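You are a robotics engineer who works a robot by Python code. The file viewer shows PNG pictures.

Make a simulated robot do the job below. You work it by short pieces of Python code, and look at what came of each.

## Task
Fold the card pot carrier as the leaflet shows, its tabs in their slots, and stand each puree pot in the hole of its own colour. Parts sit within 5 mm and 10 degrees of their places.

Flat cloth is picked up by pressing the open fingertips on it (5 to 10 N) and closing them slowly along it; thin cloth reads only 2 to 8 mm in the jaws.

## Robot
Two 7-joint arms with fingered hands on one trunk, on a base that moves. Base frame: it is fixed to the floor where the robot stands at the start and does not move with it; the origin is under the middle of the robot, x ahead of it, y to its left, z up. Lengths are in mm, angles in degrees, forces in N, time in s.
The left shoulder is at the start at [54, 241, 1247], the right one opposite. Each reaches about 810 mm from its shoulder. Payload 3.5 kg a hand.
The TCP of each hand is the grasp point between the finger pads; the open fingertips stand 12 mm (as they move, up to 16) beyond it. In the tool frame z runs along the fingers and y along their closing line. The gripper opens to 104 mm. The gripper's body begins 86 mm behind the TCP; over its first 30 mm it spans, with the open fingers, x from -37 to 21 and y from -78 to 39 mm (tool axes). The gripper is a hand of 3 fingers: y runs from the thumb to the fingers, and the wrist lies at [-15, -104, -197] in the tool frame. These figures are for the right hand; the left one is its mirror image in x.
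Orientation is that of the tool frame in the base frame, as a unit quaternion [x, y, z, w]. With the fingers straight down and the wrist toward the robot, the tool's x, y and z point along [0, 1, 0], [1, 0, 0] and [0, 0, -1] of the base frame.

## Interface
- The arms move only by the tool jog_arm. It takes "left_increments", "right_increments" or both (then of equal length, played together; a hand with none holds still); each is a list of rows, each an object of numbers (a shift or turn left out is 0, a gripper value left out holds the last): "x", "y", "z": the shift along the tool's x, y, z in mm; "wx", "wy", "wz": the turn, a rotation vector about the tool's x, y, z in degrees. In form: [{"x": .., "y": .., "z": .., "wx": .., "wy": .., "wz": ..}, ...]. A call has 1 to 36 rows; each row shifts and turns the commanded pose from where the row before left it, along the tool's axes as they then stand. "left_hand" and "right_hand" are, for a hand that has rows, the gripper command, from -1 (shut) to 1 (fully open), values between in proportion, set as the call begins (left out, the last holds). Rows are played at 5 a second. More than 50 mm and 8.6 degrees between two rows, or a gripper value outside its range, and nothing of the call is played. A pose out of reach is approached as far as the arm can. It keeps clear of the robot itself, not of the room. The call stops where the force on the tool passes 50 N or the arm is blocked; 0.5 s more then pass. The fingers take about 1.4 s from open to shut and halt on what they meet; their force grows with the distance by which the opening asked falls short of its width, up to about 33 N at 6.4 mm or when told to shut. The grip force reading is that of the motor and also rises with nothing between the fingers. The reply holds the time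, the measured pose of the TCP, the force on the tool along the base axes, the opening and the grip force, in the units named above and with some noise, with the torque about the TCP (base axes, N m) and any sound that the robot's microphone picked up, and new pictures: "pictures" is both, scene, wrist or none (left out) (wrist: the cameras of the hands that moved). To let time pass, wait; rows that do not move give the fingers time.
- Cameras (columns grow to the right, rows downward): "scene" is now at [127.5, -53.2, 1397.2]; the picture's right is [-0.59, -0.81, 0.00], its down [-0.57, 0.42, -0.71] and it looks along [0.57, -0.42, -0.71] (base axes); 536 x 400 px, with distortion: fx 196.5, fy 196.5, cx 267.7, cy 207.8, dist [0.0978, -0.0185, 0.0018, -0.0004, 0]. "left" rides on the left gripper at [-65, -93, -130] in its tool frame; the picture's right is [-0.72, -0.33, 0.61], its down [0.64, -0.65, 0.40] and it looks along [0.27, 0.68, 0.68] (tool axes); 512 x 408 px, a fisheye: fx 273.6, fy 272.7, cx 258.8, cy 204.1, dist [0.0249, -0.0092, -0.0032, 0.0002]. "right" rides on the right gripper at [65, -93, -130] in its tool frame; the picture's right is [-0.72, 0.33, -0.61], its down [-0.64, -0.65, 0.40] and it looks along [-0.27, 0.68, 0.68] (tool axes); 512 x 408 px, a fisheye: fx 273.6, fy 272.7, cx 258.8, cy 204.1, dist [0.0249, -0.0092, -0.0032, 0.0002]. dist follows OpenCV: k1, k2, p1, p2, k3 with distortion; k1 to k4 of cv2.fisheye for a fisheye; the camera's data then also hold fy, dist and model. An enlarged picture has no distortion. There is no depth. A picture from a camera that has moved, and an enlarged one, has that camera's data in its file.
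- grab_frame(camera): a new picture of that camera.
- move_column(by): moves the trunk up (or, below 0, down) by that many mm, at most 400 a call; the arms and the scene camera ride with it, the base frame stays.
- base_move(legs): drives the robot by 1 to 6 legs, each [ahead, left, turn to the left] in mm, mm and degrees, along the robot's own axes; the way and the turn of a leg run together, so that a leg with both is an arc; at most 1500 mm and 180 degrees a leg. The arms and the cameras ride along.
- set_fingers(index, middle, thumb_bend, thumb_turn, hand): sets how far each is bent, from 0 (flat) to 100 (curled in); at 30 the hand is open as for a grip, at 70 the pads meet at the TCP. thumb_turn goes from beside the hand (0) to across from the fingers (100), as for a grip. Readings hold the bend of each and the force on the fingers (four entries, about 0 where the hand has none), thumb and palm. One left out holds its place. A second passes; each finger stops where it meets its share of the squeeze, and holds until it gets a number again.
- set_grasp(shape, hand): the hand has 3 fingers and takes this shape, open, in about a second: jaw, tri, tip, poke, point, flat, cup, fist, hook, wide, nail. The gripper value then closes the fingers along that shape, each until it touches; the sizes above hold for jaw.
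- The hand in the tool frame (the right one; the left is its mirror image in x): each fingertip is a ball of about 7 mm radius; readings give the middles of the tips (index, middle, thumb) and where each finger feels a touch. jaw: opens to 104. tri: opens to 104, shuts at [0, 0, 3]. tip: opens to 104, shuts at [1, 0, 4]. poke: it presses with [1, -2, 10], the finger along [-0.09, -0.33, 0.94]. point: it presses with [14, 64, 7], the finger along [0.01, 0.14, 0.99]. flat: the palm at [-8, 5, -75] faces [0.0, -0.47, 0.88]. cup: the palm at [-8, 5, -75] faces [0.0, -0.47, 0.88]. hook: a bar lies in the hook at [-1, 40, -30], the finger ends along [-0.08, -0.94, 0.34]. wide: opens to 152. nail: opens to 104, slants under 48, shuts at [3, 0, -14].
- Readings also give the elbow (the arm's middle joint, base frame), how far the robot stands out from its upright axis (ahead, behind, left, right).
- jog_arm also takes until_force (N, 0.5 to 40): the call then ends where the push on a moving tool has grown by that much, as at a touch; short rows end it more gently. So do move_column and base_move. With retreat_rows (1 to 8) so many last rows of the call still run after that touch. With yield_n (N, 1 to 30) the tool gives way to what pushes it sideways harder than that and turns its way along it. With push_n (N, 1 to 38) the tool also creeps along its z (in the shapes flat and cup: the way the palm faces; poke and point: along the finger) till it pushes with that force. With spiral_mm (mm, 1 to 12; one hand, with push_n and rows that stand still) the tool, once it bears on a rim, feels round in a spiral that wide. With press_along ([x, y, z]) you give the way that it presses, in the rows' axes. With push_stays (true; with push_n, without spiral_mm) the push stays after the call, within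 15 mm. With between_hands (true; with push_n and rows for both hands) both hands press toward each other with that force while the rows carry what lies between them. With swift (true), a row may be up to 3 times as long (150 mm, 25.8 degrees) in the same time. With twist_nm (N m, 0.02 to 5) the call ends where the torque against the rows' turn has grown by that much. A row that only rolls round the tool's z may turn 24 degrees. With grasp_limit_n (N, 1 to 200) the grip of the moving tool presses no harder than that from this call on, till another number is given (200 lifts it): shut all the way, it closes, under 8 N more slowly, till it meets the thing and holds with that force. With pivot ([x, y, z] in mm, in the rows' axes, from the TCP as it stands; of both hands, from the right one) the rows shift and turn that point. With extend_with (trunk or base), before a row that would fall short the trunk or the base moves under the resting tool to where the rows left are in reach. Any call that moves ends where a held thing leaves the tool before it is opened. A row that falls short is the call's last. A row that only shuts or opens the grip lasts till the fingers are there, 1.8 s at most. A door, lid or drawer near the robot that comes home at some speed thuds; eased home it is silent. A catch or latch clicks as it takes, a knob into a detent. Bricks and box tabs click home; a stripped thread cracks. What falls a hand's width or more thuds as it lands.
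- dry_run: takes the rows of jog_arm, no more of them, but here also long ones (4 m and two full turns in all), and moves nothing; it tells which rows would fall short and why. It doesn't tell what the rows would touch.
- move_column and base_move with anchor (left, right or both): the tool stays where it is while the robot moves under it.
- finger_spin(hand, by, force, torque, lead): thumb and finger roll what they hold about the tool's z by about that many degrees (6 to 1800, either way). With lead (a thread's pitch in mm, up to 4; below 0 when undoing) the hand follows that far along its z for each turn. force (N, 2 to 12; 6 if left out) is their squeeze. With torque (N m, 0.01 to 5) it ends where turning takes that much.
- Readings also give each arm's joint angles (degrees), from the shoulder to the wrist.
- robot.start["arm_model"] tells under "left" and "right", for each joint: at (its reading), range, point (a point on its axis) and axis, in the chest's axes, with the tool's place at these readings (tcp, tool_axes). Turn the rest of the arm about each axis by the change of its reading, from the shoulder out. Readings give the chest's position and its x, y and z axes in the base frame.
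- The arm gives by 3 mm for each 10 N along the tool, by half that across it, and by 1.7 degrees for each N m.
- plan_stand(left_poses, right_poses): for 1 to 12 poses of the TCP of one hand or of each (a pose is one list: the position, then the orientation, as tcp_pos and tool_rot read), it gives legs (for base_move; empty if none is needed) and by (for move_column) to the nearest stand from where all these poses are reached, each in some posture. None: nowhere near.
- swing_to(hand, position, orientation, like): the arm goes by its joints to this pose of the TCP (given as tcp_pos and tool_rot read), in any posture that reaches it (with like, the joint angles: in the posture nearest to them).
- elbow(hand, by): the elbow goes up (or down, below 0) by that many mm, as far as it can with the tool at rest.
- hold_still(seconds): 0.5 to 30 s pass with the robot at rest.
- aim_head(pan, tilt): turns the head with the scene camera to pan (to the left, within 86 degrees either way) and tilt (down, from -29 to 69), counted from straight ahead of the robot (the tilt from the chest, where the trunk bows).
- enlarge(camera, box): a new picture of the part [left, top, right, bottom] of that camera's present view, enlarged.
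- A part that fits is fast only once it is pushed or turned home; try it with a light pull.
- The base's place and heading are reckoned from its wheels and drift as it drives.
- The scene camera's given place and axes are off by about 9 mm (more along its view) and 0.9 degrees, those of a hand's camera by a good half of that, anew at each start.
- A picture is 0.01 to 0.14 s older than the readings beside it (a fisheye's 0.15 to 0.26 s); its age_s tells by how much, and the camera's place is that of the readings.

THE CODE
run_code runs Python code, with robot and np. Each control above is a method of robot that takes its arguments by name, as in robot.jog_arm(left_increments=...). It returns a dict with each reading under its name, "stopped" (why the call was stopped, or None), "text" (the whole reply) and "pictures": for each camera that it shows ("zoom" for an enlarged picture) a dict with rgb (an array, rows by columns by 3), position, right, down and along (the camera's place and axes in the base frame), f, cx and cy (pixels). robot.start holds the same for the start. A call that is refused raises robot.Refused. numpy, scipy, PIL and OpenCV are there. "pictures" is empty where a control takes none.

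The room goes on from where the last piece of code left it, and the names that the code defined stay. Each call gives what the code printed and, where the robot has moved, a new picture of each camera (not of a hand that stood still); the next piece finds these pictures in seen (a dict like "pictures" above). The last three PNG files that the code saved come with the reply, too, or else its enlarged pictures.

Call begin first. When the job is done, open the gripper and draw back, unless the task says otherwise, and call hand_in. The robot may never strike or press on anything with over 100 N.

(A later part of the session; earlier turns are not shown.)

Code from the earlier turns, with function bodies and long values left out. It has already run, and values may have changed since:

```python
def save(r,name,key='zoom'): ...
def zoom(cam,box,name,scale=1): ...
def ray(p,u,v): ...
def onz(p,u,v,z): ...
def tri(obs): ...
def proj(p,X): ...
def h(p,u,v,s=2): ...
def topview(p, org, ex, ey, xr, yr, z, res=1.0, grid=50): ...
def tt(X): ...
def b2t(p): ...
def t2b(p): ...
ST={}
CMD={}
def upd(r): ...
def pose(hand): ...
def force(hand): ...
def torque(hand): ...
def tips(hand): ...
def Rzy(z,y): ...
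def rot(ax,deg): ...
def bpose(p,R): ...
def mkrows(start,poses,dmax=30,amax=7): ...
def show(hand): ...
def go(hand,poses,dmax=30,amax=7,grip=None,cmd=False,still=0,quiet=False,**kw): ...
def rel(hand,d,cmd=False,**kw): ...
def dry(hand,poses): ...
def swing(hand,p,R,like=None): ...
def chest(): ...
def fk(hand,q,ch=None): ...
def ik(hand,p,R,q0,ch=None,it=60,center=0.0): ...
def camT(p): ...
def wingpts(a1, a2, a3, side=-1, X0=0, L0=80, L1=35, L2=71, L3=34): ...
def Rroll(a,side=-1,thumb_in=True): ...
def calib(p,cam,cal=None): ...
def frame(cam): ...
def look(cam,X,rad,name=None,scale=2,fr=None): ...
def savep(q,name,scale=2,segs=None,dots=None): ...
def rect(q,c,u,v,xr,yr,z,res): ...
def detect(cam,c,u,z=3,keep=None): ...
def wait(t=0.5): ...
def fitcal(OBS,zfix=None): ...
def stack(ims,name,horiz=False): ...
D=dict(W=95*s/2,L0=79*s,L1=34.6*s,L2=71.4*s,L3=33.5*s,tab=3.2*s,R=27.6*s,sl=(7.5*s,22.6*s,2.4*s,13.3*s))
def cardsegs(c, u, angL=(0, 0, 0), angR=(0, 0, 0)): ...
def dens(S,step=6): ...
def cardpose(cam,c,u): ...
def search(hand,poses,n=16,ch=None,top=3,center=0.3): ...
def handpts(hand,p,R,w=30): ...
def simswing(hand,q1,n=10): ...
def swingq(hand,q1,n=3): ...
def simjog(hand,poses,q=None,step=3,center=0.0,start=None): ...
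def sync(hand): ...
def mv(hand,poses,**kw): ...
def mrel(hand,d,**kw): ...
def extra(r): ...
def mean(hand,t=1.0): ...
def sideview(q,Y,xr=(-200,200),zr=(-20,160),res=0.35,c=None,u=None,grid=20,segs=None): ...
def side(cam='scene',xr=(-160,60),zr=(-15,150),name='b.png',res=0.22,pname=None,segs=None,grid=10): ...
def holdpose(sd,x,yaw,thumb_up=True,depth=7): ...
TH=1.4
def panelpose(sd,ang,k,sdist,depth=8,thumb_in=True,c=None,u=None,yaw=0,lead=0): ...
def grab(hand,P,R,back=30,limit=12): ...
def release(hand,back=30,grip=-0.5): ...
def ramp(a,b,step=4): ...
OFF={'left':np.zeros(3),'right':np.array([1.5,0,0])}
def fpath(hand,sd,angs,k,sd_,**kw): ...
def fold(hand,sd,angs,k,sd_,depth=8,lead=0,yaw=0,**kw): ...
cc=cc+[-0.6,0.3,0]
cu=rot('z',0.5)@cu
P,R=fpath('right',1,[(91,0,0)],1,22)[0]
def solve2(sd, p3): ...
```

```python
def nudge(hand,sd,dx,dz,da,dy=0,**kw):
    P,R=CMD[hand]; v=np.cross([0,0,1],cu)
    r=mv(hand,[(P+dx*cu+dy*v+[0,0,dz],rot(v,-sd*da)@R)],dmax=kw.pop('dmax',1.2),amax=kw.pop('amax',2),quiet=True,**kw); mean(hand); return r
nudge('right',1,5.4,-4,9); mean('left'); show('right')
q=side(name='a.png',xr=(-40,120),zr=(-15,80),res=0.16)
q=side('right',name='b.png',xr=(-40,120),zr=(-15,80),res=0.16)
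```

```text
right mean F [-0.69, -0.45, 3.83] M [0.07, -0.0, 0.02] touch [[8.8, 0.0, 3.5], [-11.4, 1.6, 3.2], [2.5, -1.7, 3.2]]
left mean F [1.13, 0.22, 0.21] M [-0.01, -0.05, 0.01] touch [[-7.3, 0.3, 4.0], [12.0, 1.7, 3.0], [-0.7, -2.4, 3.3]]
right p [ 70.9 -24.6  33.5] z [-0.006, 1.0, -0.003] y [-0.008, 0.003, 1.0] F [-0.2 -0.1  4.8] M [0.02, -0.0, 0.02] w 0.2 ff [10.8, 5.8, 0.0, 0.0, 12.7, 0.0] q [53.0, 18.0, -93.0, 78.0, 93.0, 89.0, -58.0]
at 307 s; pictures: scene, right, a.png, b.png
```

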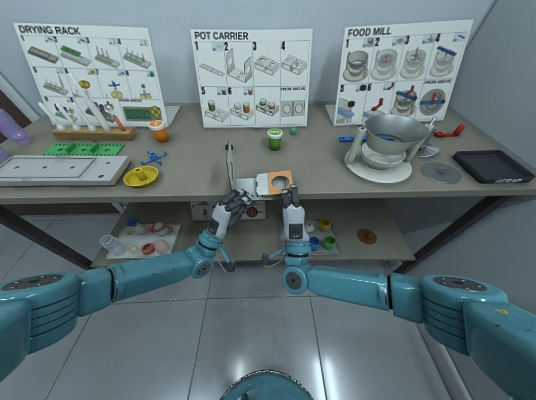

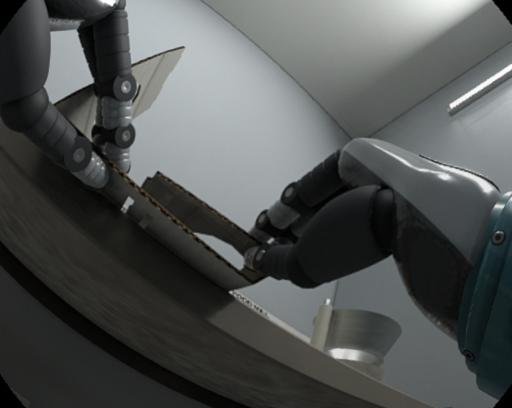

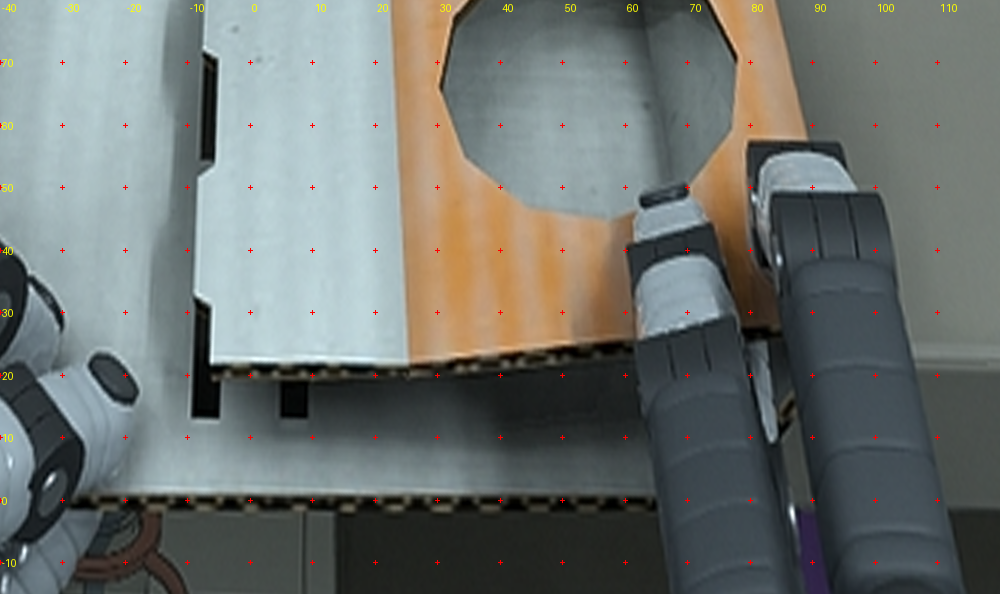

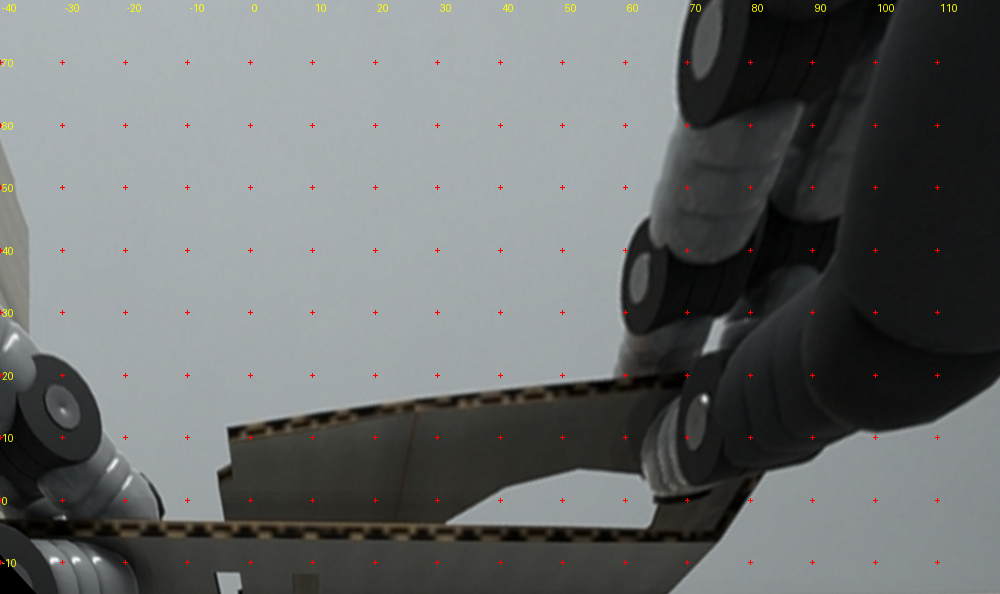

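```python
print(solve2(1,(25.3,20.7)))
nudge('right',1,1.5,-2,4.5); mean('left')
q=side(name='a.png',xr=(-40,120),zr=(-15,80),res=0.2)
# back toward c1=82,c2=90 (actual): TCP from about (75,22.5) to (60,35)
nudge('right',1,-6,7,-10); nudge('right',1,-8,5,-5); mean('left')
r=mv('right',[CMD['right']],grip=-0.62,still=6); wait(1); show('right')
q=side(name='b.png',xr=(-60,120),zr=(-15,80),res=0.18)
q=side('right',name='c.png',xr=(-60,120),zr=(-15,80),res=0.18)
```

```text
[ 58.5 126.9]
right mean F [-2.86, -1.46, 5.11] M [-0.01, 0.06, -0.05] touch [[7.7, 1.0, 3.9], [-10.4, 1.3, 3.6], [2.0, -5.6, 1.3]]
left mean F [1.85, -0.12, 0.04] M [0.05, 0.0, 0.0] touch [[-7.1, 0.2, 4.4], [11.1, 2.3, 3.5], [-3.1, -2.2, 2.9]]
right mean F [-0.0, 0.93, 1.66] M [0.04, -0.0, 0.0] touch [[8.3, 0.6, 3.7], [-10.9, 1.5, 4.0], [1.9, -2.7, 3.7]]
right mean F [0.37, -0.04, -0.16] M [0.04, -0.01, -0.02] touch [[7.8, 0.1, 4.2], [-11.6, 0.7, 4.9], [2.0, -3.2, 2.6]]
left mean F [-0.53, -0.04, 0.06] M [0.0, -0.01, 0.01] touch [[-7.0, -0.4, 4.0], [11.2, 2.6, 2.4], [-1.6, -2.4, 2.8]]
right p [ 59.7 -26.3  42.9] z [-0.008, 1.0, -0.006] y [0.176, 0.007, 0.984] F [-0.6  0.2 -0.1] M [-0.01, -0.03, 0.01] w 18.1 ff [0.0, 0.0, 0.1, 0.0, 0.0, 0.1] q [52.0, 14.0, -90.0, 76.0, 95.0, 92.0, -53.0]
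right p [ 59.7 -26.3  42.9] z [-0.008, 1.0, -0.006] y [0.176, 0.007, 0.984] F [ 0.3 -0.9  0. ] M [-0.01, -0.02, -0.01] w 18.1 ff [0.0, 0.1, 0.0, 0.1, 0.0, 0.1] q [52.0, 14.0, -90.0, 76.0, 95.0, 92.0, -53.0]
at 320 s; pictures: scene, right, a.png, b.png, c.png
```

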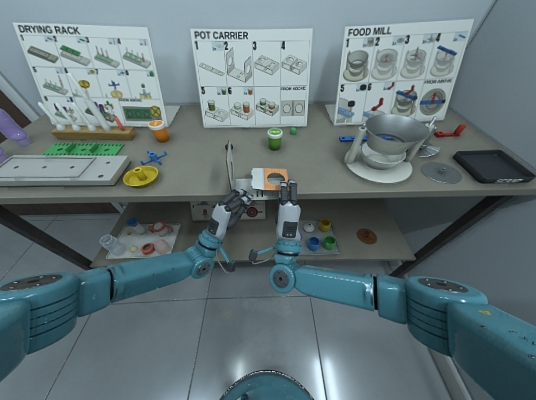

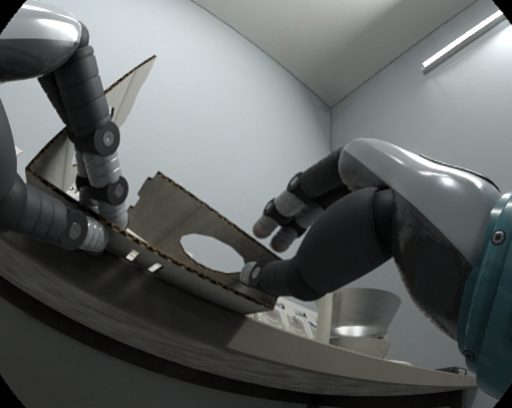

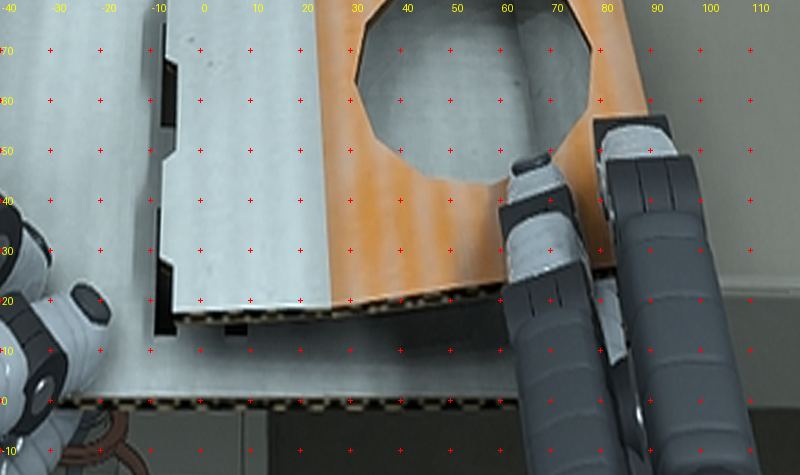

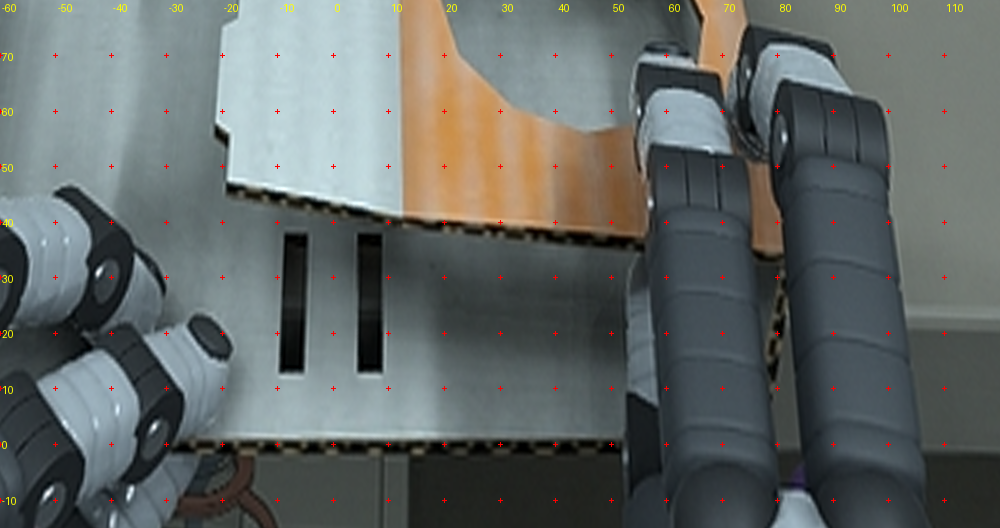

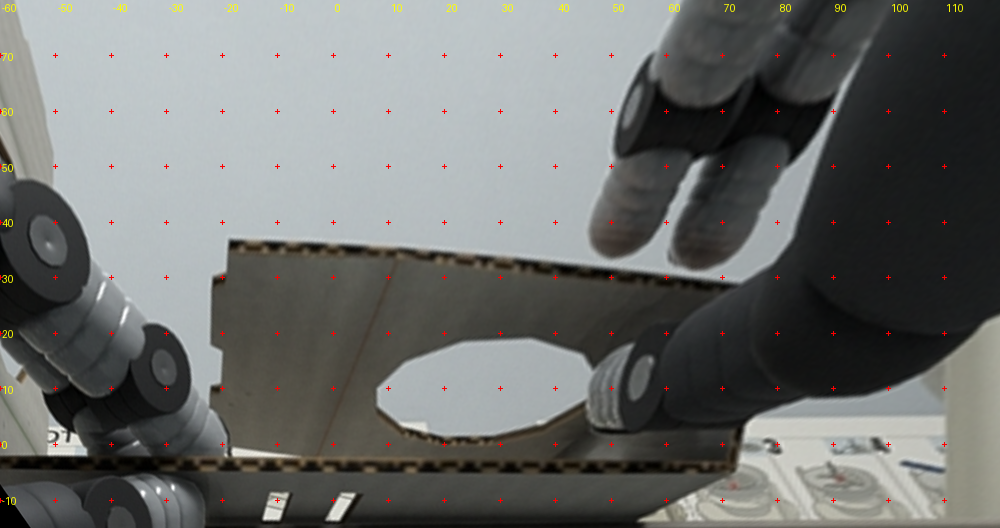

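```python
print(solve2(1,(12.5,40)))
r=mrel('right',[0,-35,0],dmax=5); sync('right')
OFF['right']=np.array([2.0,0,-1.0])
def fpath(hand,sd,angs,k,sd_,**kw):
    return [(P+OFF[hand],R) for P,R in (panelpose(sd,a,k,sd_,**kw) for a in angs)]
Pg,Rg=fpath('right',-1,[(91,0,0)],2,15,thumb_in=False,depth=10)[0]; print(Pg,Rg)
appr=[([70,-75,100],Rroll(130,1)),([40,-75,135],Rg),(Pg+[0,-40,0],Rg)]
fp=fpath('right',-1,ramp((91,0,0),(91,25,8),8)+ramp((91,25,8),(91,88,0),10),2,15,thumb_in=False,depth=10)
dry('right',appr+[(Pg,Rg)]+fp)
q=side(name='b.png',xr=(-100,120),res=0.25)
```

```text
[82.1 91.3]
right p [ 58.8 -61.5  43.6] z [-0.007, 1.0, -0.006] y [0.175, 0.008, 0.985] F [-0.1  0.5 -0.2] M [0.01, -0.01, 0.02] w 18.1 ff [0.1, 0.0, 0.0, 0.0, 0.0, 0.1] q [50.0, 16.0, -92.0, 83.0, 93.0, 96.0, -58.0]
[-79.9 -25.1 124.1] [[ 0.  1. -0.]
 [ 0.  0.  1.]
 [ 1. -0.  0.]]
right hand would fall short: row 3, 4, 5 (row 3: the arm would meet the robot's body; short by 16.0 mm and 0.0 degrees; another posture of the arm reaches the last pose; with extend_with the robot looks for a place from which the rows are in reach)
right fingertips at the last pose, as now bent (base frame): [[379.0, -394.0, 838.0], [385.0, -378.0, 838.0], [380.0, -387.0, 873.0]]
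at 323 s; pictures: scene, right, b.png
```

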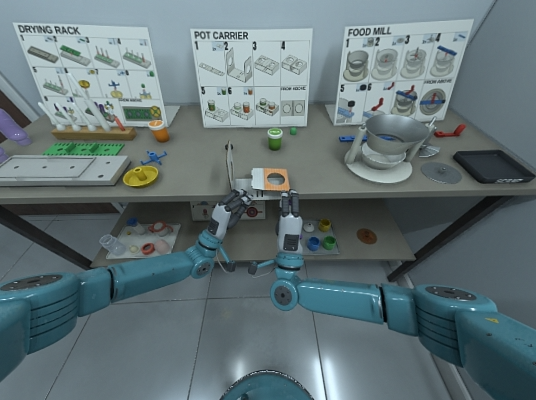

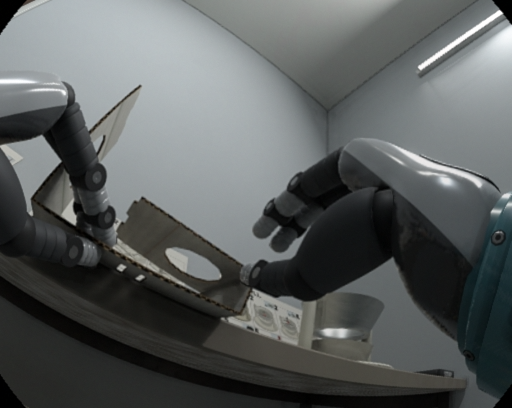

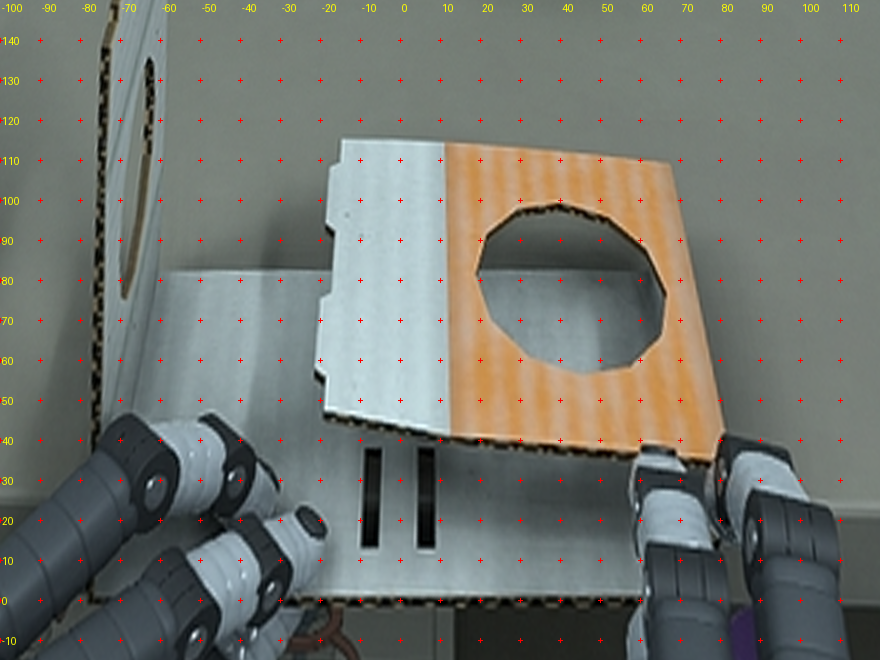

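```python
kw=dict(thumb_in=True,depth=11,yaw=-22)
Pg,Rg=fpath('right',-1,[(91,0,0)],2,15,**kw)[0]; print(Pg,Rg)
appr=[([70,-75,100],Rroll(215,1)),([20,-75,140],Rg),(Pg-40*Rg[:,2],Rg)]
fp=fpath('right',-1,ramp((91,0,0),(91,25,8),8)+ramp((91,25,8),(91,88,0),10),2,15,**kw)
dry('right',appr+[(Pg,Rg)]+fp)
simjog('right',appr+[(Pg,Rg)]+fp,step=5,center=0.1);
```

```text
[-79.9 -24.1 124.1] [[-0.  -1.  -0. ]
 [-0.4 -0.   0.9]
 [-0.9  0.  -0.4]]
every row is in reach
right fingertips at the last pose, as now bent (base frame): [[382.0, -381.0, 872.0], [382.0, -398.0, 873.0], [381.0, -387.0, 838.0]]
0 [ 60.4 -63.2  51.7] [ 41.  19. -78.  87.  82.  82. -63.] 0.0 [ 310.9 -376.1   31.5]
5 [ 68.4 -73.   92. ] [ 22.  24. -50. 107.  66.  40. -88.] 0.0 [ 341.4 -455.7   11. ]
10 [ 47.8 -75.  117.8] [ 10.   4. -21. 126.  34. -25. -85.] 0.0 [ 249.  -504.2  -13.5]
15 [ 20. -75. 140.] [ 44.  19. -42. 130.  18. -65. -52.] 0.0 [ 324.5 -349.5   52.6]
20 [-79.2 -61.2 139. ] [ 59.  10. -60. 116.   8. -64. -36.] 0.0 [ 269.  -290.6   91.6]
25 [-56.9 -23.8 120.4] [ 51.  17. -56. 110.   2. -37. -22.] 0.0 [ 306.1 -322.2   68.2]
30 [-26.6 -23.5 103.5] [ 33.  14. -42. 105.  -8.  -9. -10.] 0.0 [ 297.4 -395.5   18.4]
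35 [ -6.4 -23.2  78.4] [ 23.   7. -32.  95.  -3.  15. -10.] 0.0 [ 261.2 -439.    -2.5]
40 [  2.5 -23.1  47.5] [ 24.   4. -35.  79.  18.  39. -15.] 0.0 [ 243.7 -435.5   -2.4]
41 [  3.1 -23.1  41. ] [ 25.   3. -37.  75.  22.  44. -15.] 0.0 [ 240.9 -430.1   -0.8]
at 323 s; pictures: scene
```

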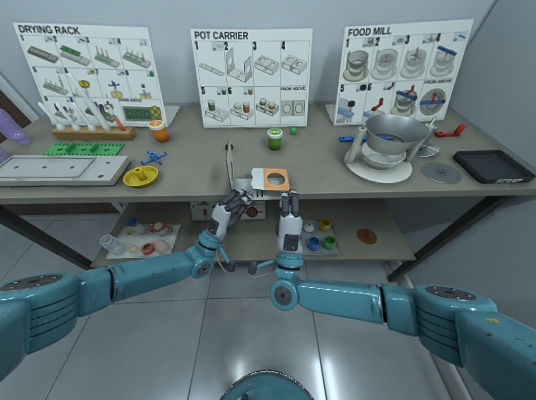

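```python
r=mv('right',appr,dmax=20,amax=6,grip=-0.5); sync('right'); r=mv('right',[(Pg-25*Rg[:,2],Rg)],dmax=5); wait(); show('right'); mean('left')
q=look('scene',Pg,60); savep(q,'a.png',2,segs=cardsegs(cc,cu,(91,0,0),(82,91,0)),dots=tips('right'));
q=look('right',Pg,70); savep(q,'b.png',2,segs=cardsegs(cc,cu,(91,0,0),(82,91,0)),dots=tips('right'));
```

```text
right p [-78.2 -60.4 138.7] z [-0.022, 0.927, -0.374] y [-1.0, -0.014, 0.023] F [-0.3  0.4  0.4] M [-0.01, -0.05, 0.01] w 23.2 ff [0.0, 0.0, 0.1, 0.1, 0.1, 0.0] q [53.0, 6.0, -54.0, 116.0, 7.0, -64.0, -44.0]
right p [-79.4 -46.2 133.3] z [-0.011, 0.926, -0.376] y [-1.0, -0.005, 0.017] F [-0.4 -0.1 -0.7] M [0.01, 0.02, 0.0] w 23.2 ff [0.0, 0.1, 0.0, 0.0, 0.1, 0.0] q [53.0, 6.0, -54.0, 113.0, 8.0, -62.0, -45.0]
right p [-79.5 -46.5 133.5] z [-0.011, 0.927, -0.375] y [-1.0, -0.005, 0.017] F [ 1.1 -0.4 -0.2] M [-0.0, 0.03, 0.02] w 23.2 ff [0.0, 0.1, 0.1, 0.1, 0.0, 0.1] q [53.0, 6.0, -54.0, 113.0, 8.0, -62.0, -45.0]
left mean F [0.05, 0.12, -0.14] M [-0.01, -0.01, 0.0] touch [[-6.9, -0.1, 5.1], [11.3, 1.7, 3.0], [-0.6, -2.4, 3.6]]
at 332 s; pictures: scene, right, a.png, b.png
```

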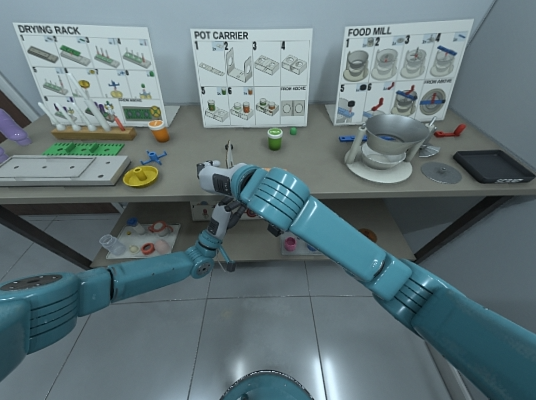

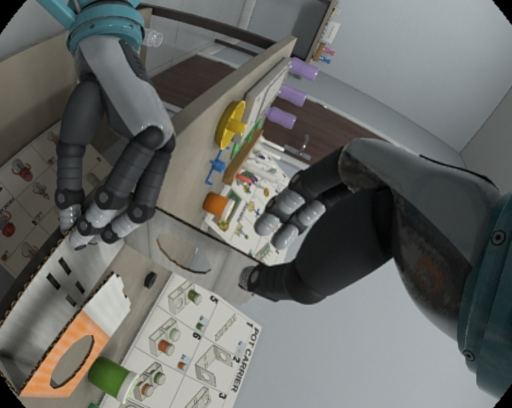

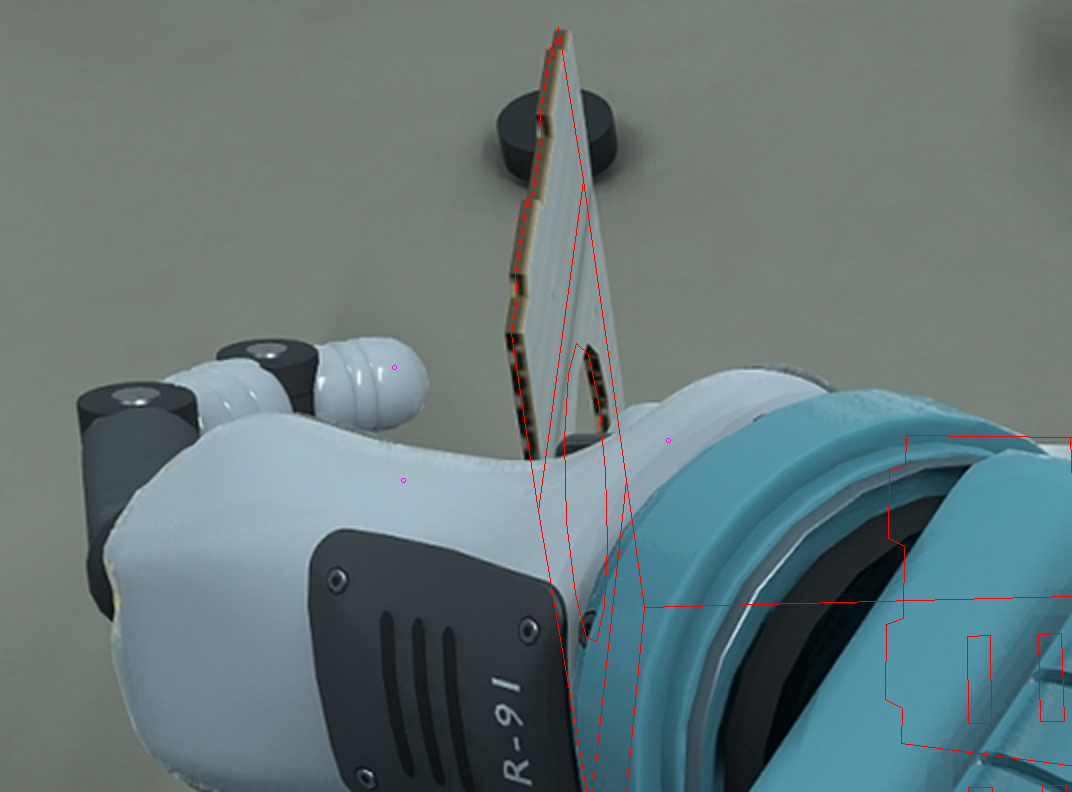

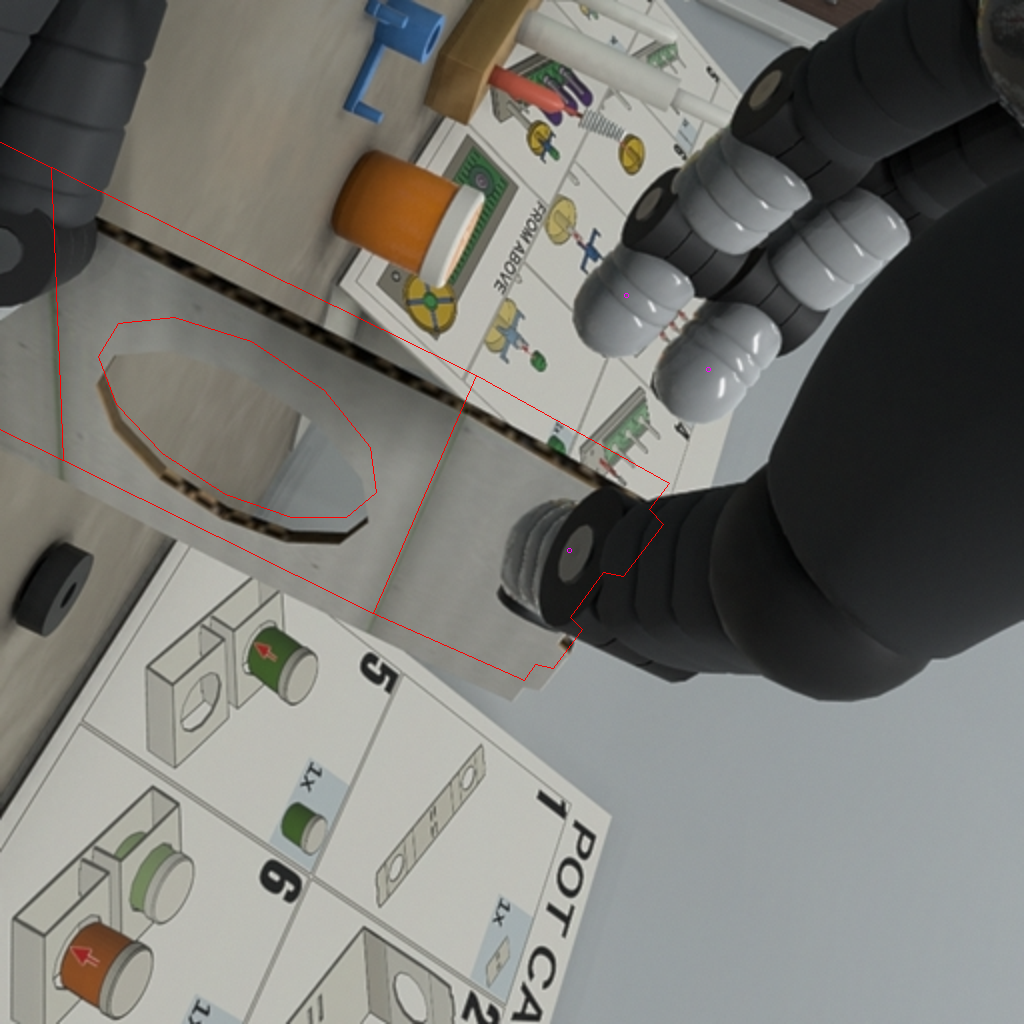

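```python
OFF['right']=np.array([3.0,1.0,-0.5])
Pg,Rg=fpath('right',-1,[(91,0,0)],2,15,**kw)[0]
ok=grab('right',Pg,Rg,back=22,limit=10); mean('left')
def foldk(hand,sd,angs,k,sd_,kw,**kk):
    r=mv(hand,fpath(hand,sd,angs,k,sd_,**kw),**kk); mean(hand); return r
if ok:
    foldk('right',-1,ramp((91,0,0),(91,25,8),3)+ramp((91,25,8),(91,55,4),3),2,15,kw); mean('left')
    q=side(name='b.png',xr=(-100,120),res=0.25)
    q=side('right',name='c.png',xr=(-100,120),res=0.25)
```

```text
right p [-79.8 -24.  124.7] z [-0.011, 0.927, -0.374] y [-1.0, -0.006, 0.014] F [-0.1 -1.   0.6] M [-0.02, -0.02, 0.09] w 0.0 ff [5.5, 4.4, 0.1, 0.1, 10.0, 0.0] q [54.0, 6.0, -53.0, 108.0, 9.0, -58.0, -46.0]
right mean F [0.05, -0.13, -0.09] M [0.01, 0.02, 0.0] touch [[6.4, 2.1, 4.2], [-12.1, 1.5, 3.5], [-1.1, -0.9, 3.3]]
left mean F [0.01, 0.0, 0.78] M [0.02, 0.02, 0.0] touch [[-7.2, 0.9, 3.8], [11.0, 2.0, 3.9], [-2.4, -2.3, 3.0]]
right p [-10.9 -24.2  88.6] z [-0.33, 0.925, -0.187] y [-0.504, -0.005, 0.864] F [-0.9  1.3  1.9] M [0.04, 0.02, -0.02] w 0.0 ff [6.1, 4.6, 0.1, 0.0, 9.3, 0.0] q [26.0, 11.0, -37.0, 99.0, 16.0, 8.0, -29.0]
right mean F [-0.76, 0.41, 0.91] M [0.01, -0.01, -0.04] touch [[6.3, 2.2, 3.3], [-11.7, 2.0, 3.4], [-1.2, -1.3, 3.7]]
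left mean F [0.66, -0.77, 0.24] M [0.11, -0.03, 0.06] touch [[-5.4, 1.4, 3.9], [11.5, 2.5, 4.0], [0.8, -1.9, 2.1]]
at 345 s; pictures: scene, right, b.png, c.png
```

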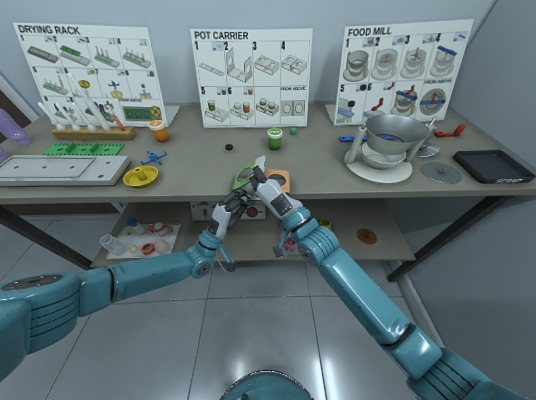

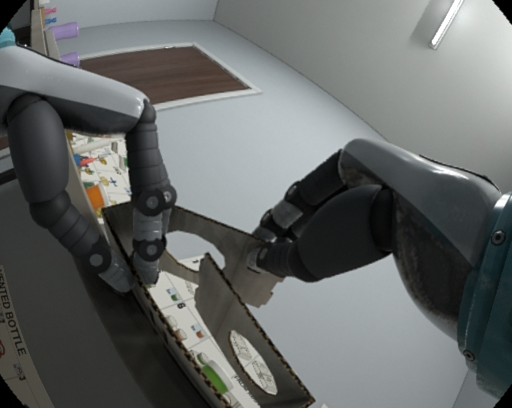

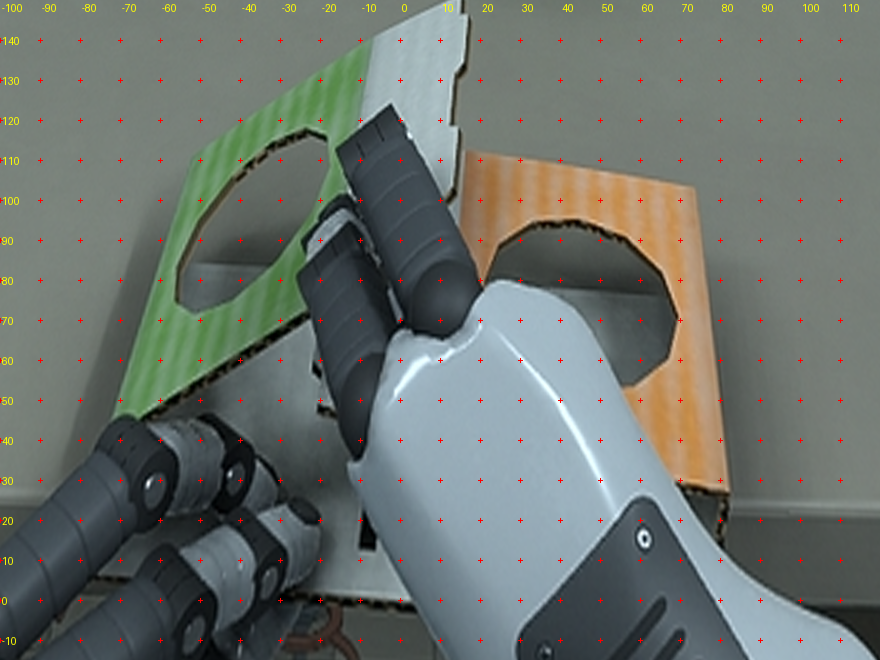

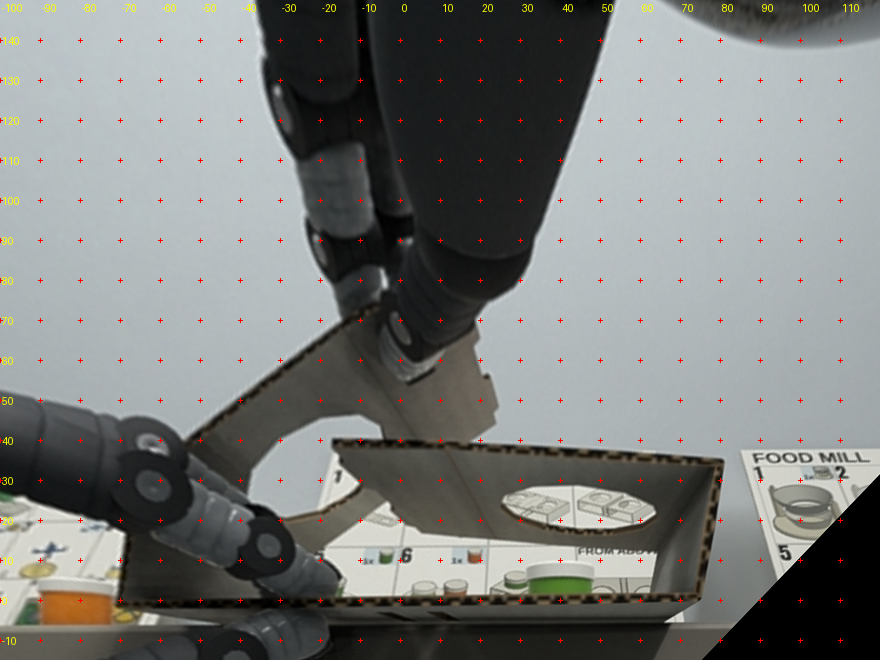

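```python
q=look('scene',cc+[0,0,30],130); savep(q,'a.png',2,segs=cardsegs(cc,cu,(91,55,4),(82,91,0)));
q=look('right',cc+[-55,-46,25],50); savep(q,'b.png',2);
q=look('left',cc+[0,-46,20],110); savep(q,'c.png',2,segs=cardsegs(cc,cu,(91,55,4),(82,91,0)));
show('left'); show('right'); print(ST['left_fingertips'],ST['right_fingertips'])
```

```text
left p [-40.4 -25.    7.7] z [0.684, 0.73, -0.002] y [-0.042, 0.042, 0.998] F [0.4 0.1 1.4] M [0.11, -0.03, 0.06] w 0.0 ff [11.4, 9.9, 0.1, 0.0, 15.1, 0.0] q [56.0, 25.0, -92.0, 65.0, 66.0, 74.0, -6.0]
right p [-11.2 -24.1  88.8] z [-0.328, 0.926, -0.188] y [-0.505, -0.004, 0.863] F [-1.4  0.5  0.9] M [0.02, -0.01, -0.01] w 0.0 ff [5.7, 4.5, 0.0, 0.1, 9.4, 0.0] q [26.0, 11.0, -37.0, 99.0, 16.0, 8.0, -29.0]
[[-4.9, 5.2, 4.2], [11.4, 6.4, 4.5], [0.2, -6.6, 1.7]] [[4.4, 7.3, 3.3], [-10.9, 7.0, 3.8], [-1.0, -5.7, 2.5]]
at 345 s; pictures: a.png, b.png, c.png
```

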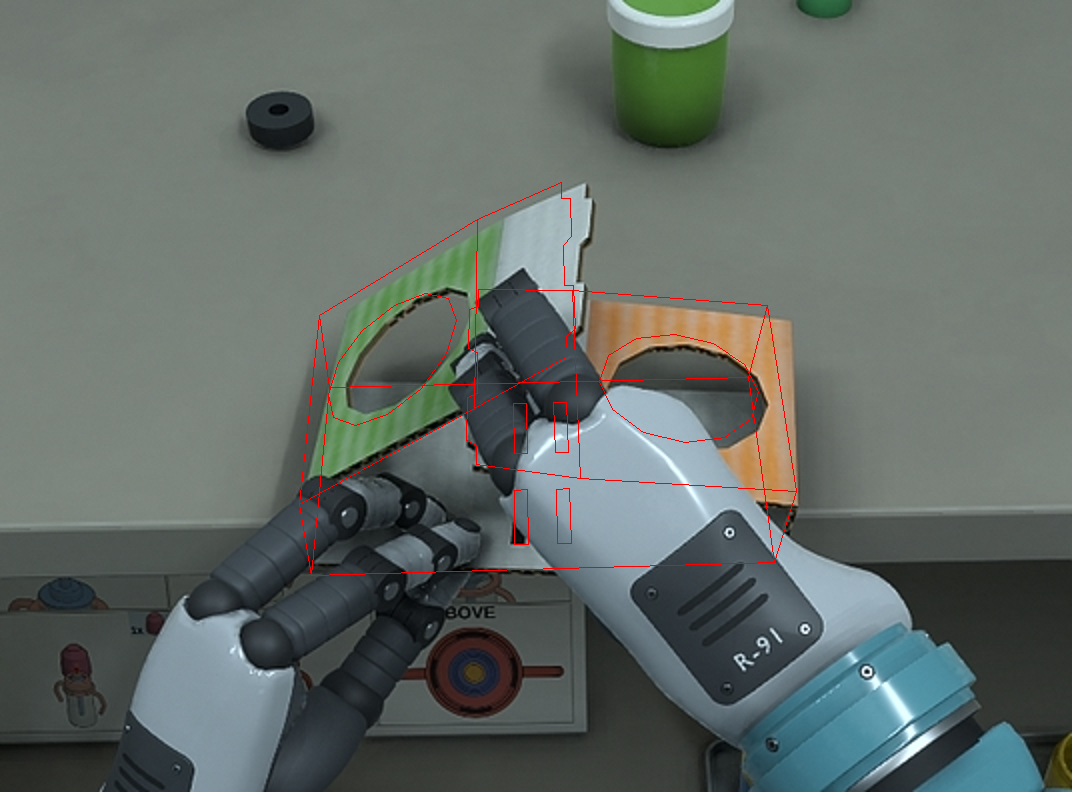

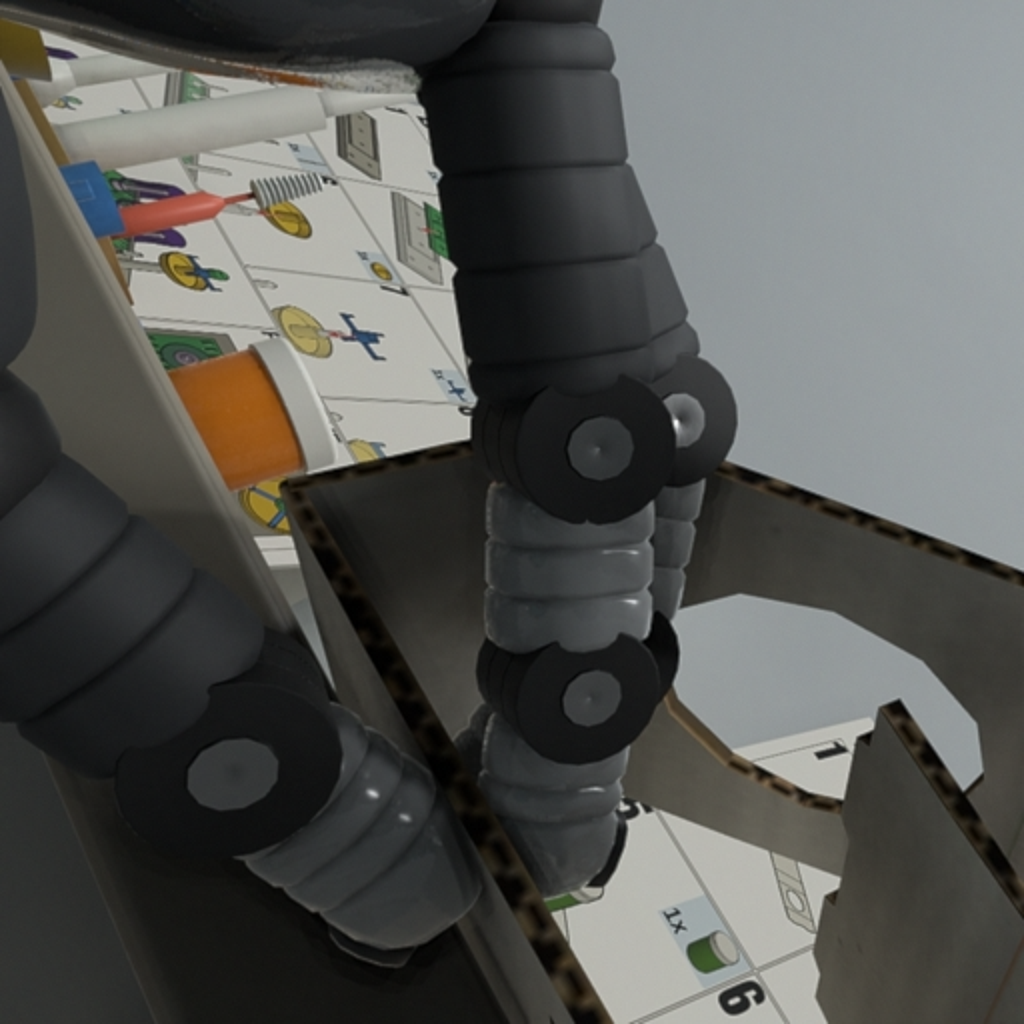

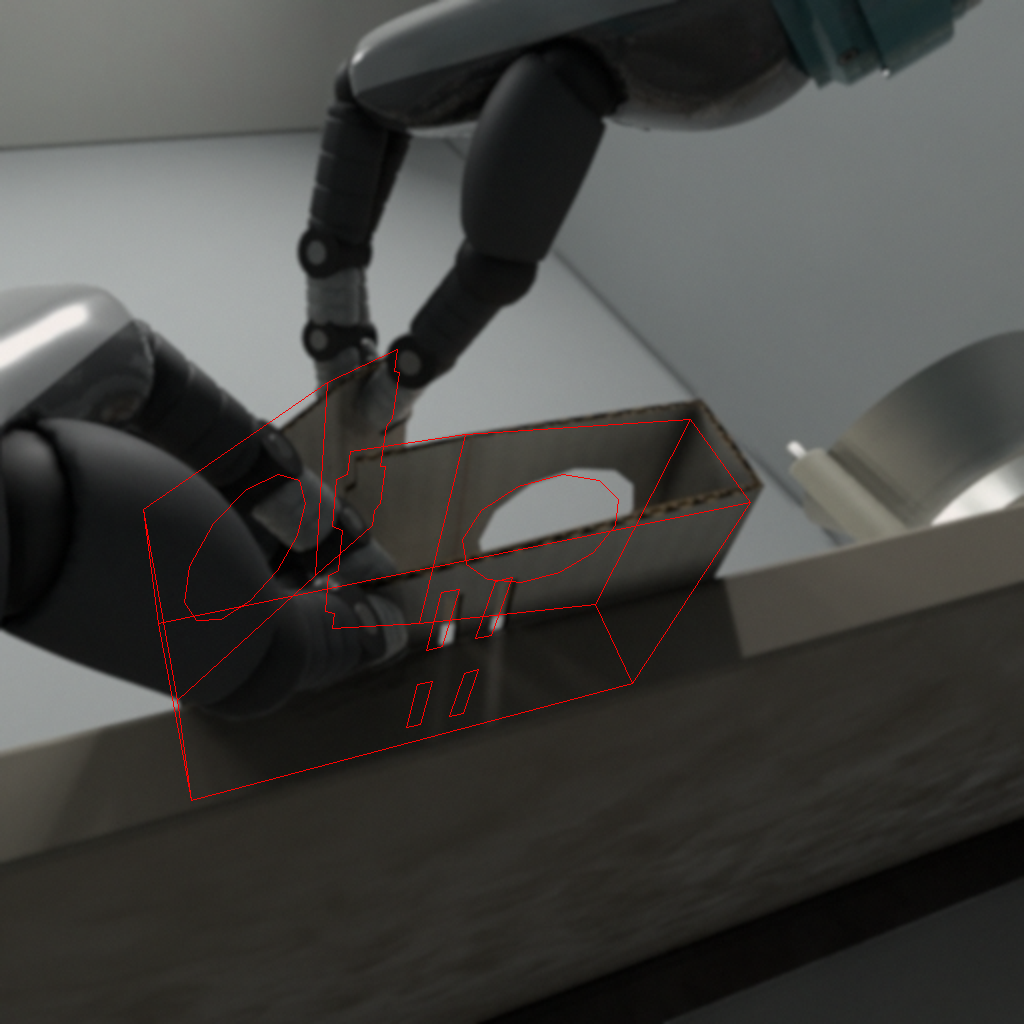

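```python
foldk('right',-1,ramp((91,55,4),(91,32,0),3),2,15,kw); mean('left'); show('left')
release('right',back=35); wait(1)
q=side(name='b.png',xr=(-100,120),res=0.25,pname='a.png',segs=cardsegs(cc,cu,(91,32,0),(82,91,0)))
```

```text
right p [-35.5 -24.  110.8] z [-0.208, 0.925, -0.318] y [-0.839, -0.001, 0.545] F [-0.5  0.8  0. ] M [0.03, 0.0, -0.02] w 0.0 ff [6.1, 4.3, 0.0, 0.0, 10.3, 0.0] q [37.0, 13.0, -42.0, 110.0, 10.0, -24.0, -35.0]
right mean F [0.03, 0.38, 0.2] M [0.0, 0.04, -0.04] touch [[6.3, 2.1, 3.2], [-11.2, 2.0, 4.1], [-1.4, -1.8, 2.8]]
left mean F [0.47, -0.82, 0.19] M [0.05, 0.02, -0.03] touch [[-4.2, 0.4, 4.3], [10.5, 1.3, 3.3], [0.9, -2.1, 2.9]]
left p [-40.5 -24.9   7.6] z [0.683, 0.731, -0.004] y [-0.041, 0.044, 0.998] F [ 0.8 -1.1  0.9] M [0.05, 0.02, -0.03] w 0.0 ff [9.5, 5.3, 0.0, 0.0, 14.5, 0.0] q [56.0, 25.0, -92.0, 65.0, 66.0, 73.0, -6.0]
right p [-28.5 -56.1 123. ] z [-0.208, 0.925, -0.318] y [-0.839, -0.001, 0.545] F [-0.5  0.2  0.4] M [0.0, -0.03, 0.0] w 26.9 ff [0.1, 0.0, 0.0, 0.1, 0.1, 0.0] q [32.0, 14.0, -41.0, 118.0, 8.0, -28.0, -34.0]
at 355 s; pictures: scene, right, b.png, a.png
```

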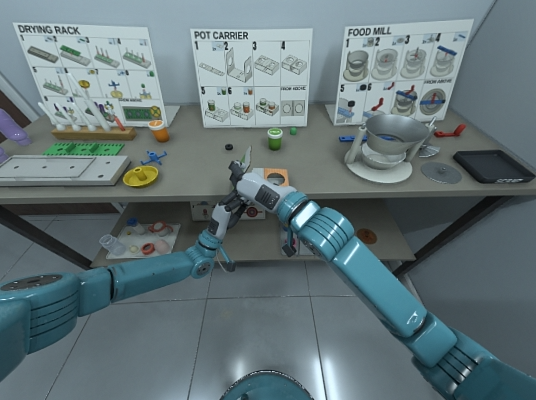

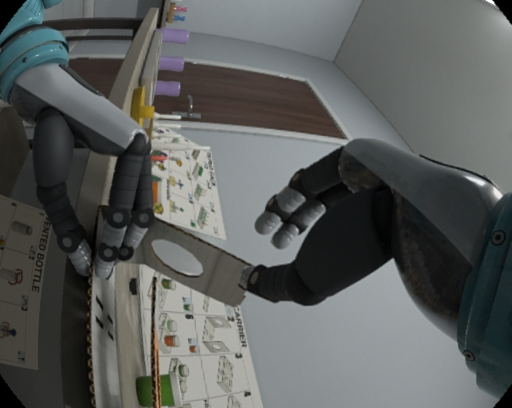

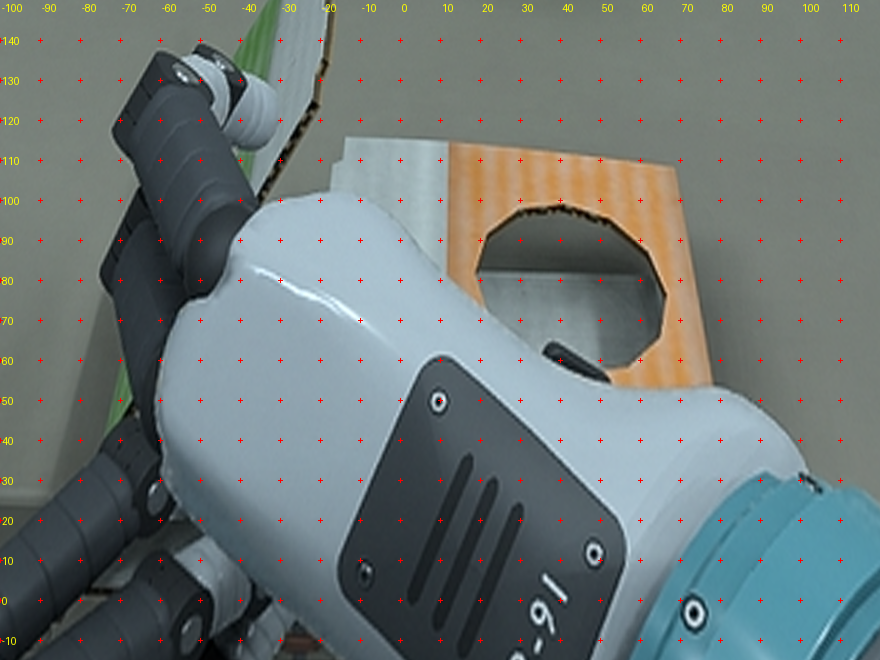

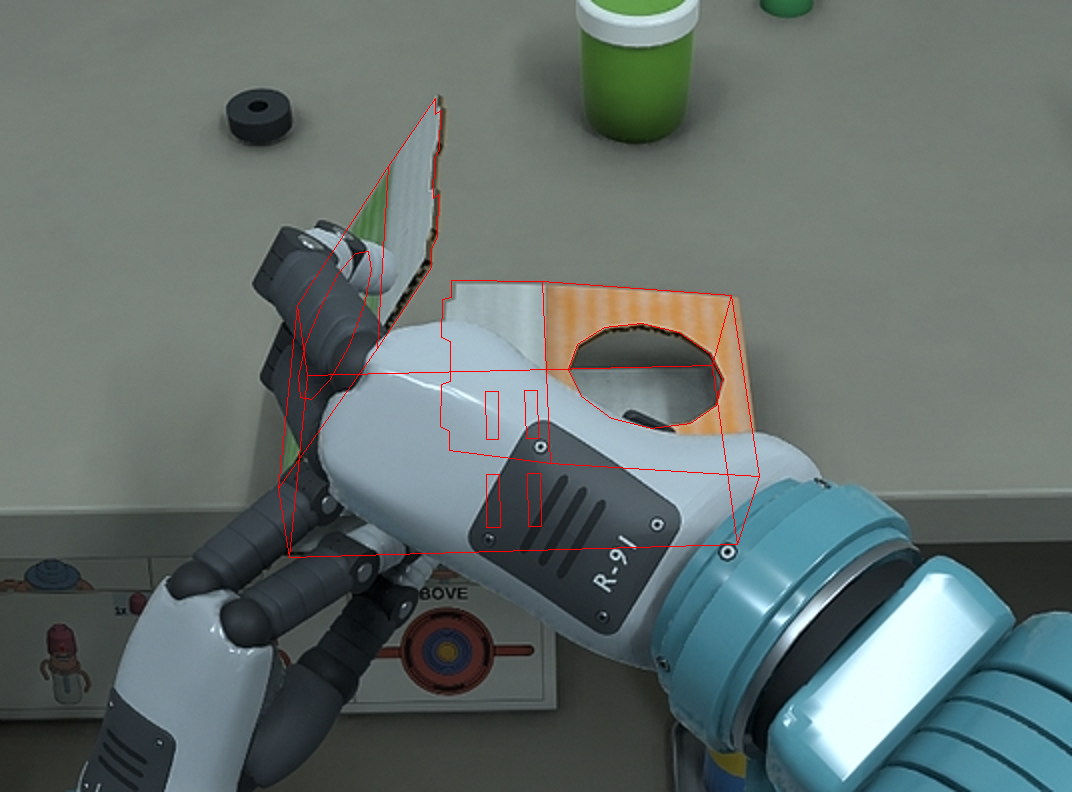

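```python
P,R=CMD['right']; r=mv('right',[(P+[70,-25,0],R)],dmax=15)
r=mv('left',[CMD['left']],grip=-0.8,still=5,quiet=True); r=mv('left',[CMD['left']],grip=-0.68,still=3); wait()
print(tips('left'))
cc,cu=cardpose('scene',cc,cu) if False else (cc,cu)
q=side(name='b.png',xr=(-100,120),res=0.25,pname='a.png',segs=cardsegs(cc,cu,(91,32,0),(82,91,0)))
```

```text
right p [ 41.9 -82.4 123.9] z [-0.208, 0.925, -0.318] y [-0.839, -0.001, 0.545] F [-0.1 -0.1  0.2] M [-0.01, 0.02, -0.03] w 26.9 ff [0.0, 0.0, 0.0, 0.1, 0.0, 0.0] q [27.0, 29.0, -36.0, 128.0, 14.0, -26.0, -32.0]
left p [-40.5 -24.9   7.5] z [0.684, 0.73, -0.005] y [-0.044, 0.047, 0.998] F [0.4 0.2 0.3] M [0.03, 0.03, -0.03] w 16.0 ff [0.0, 0.0, 0.0, 0.0, 0.1, 0.0] q [56.0, 25.0, -92.0, 65.0, 66.0, 73.0, -6.0]
[[-34.9 -25.1  22.9]
 [-46.4 -13.9  21.5]
 [-38.8 -23.4  -8.2]]
at 360 s; pictures: scene, right, left, b.png, a.png
```

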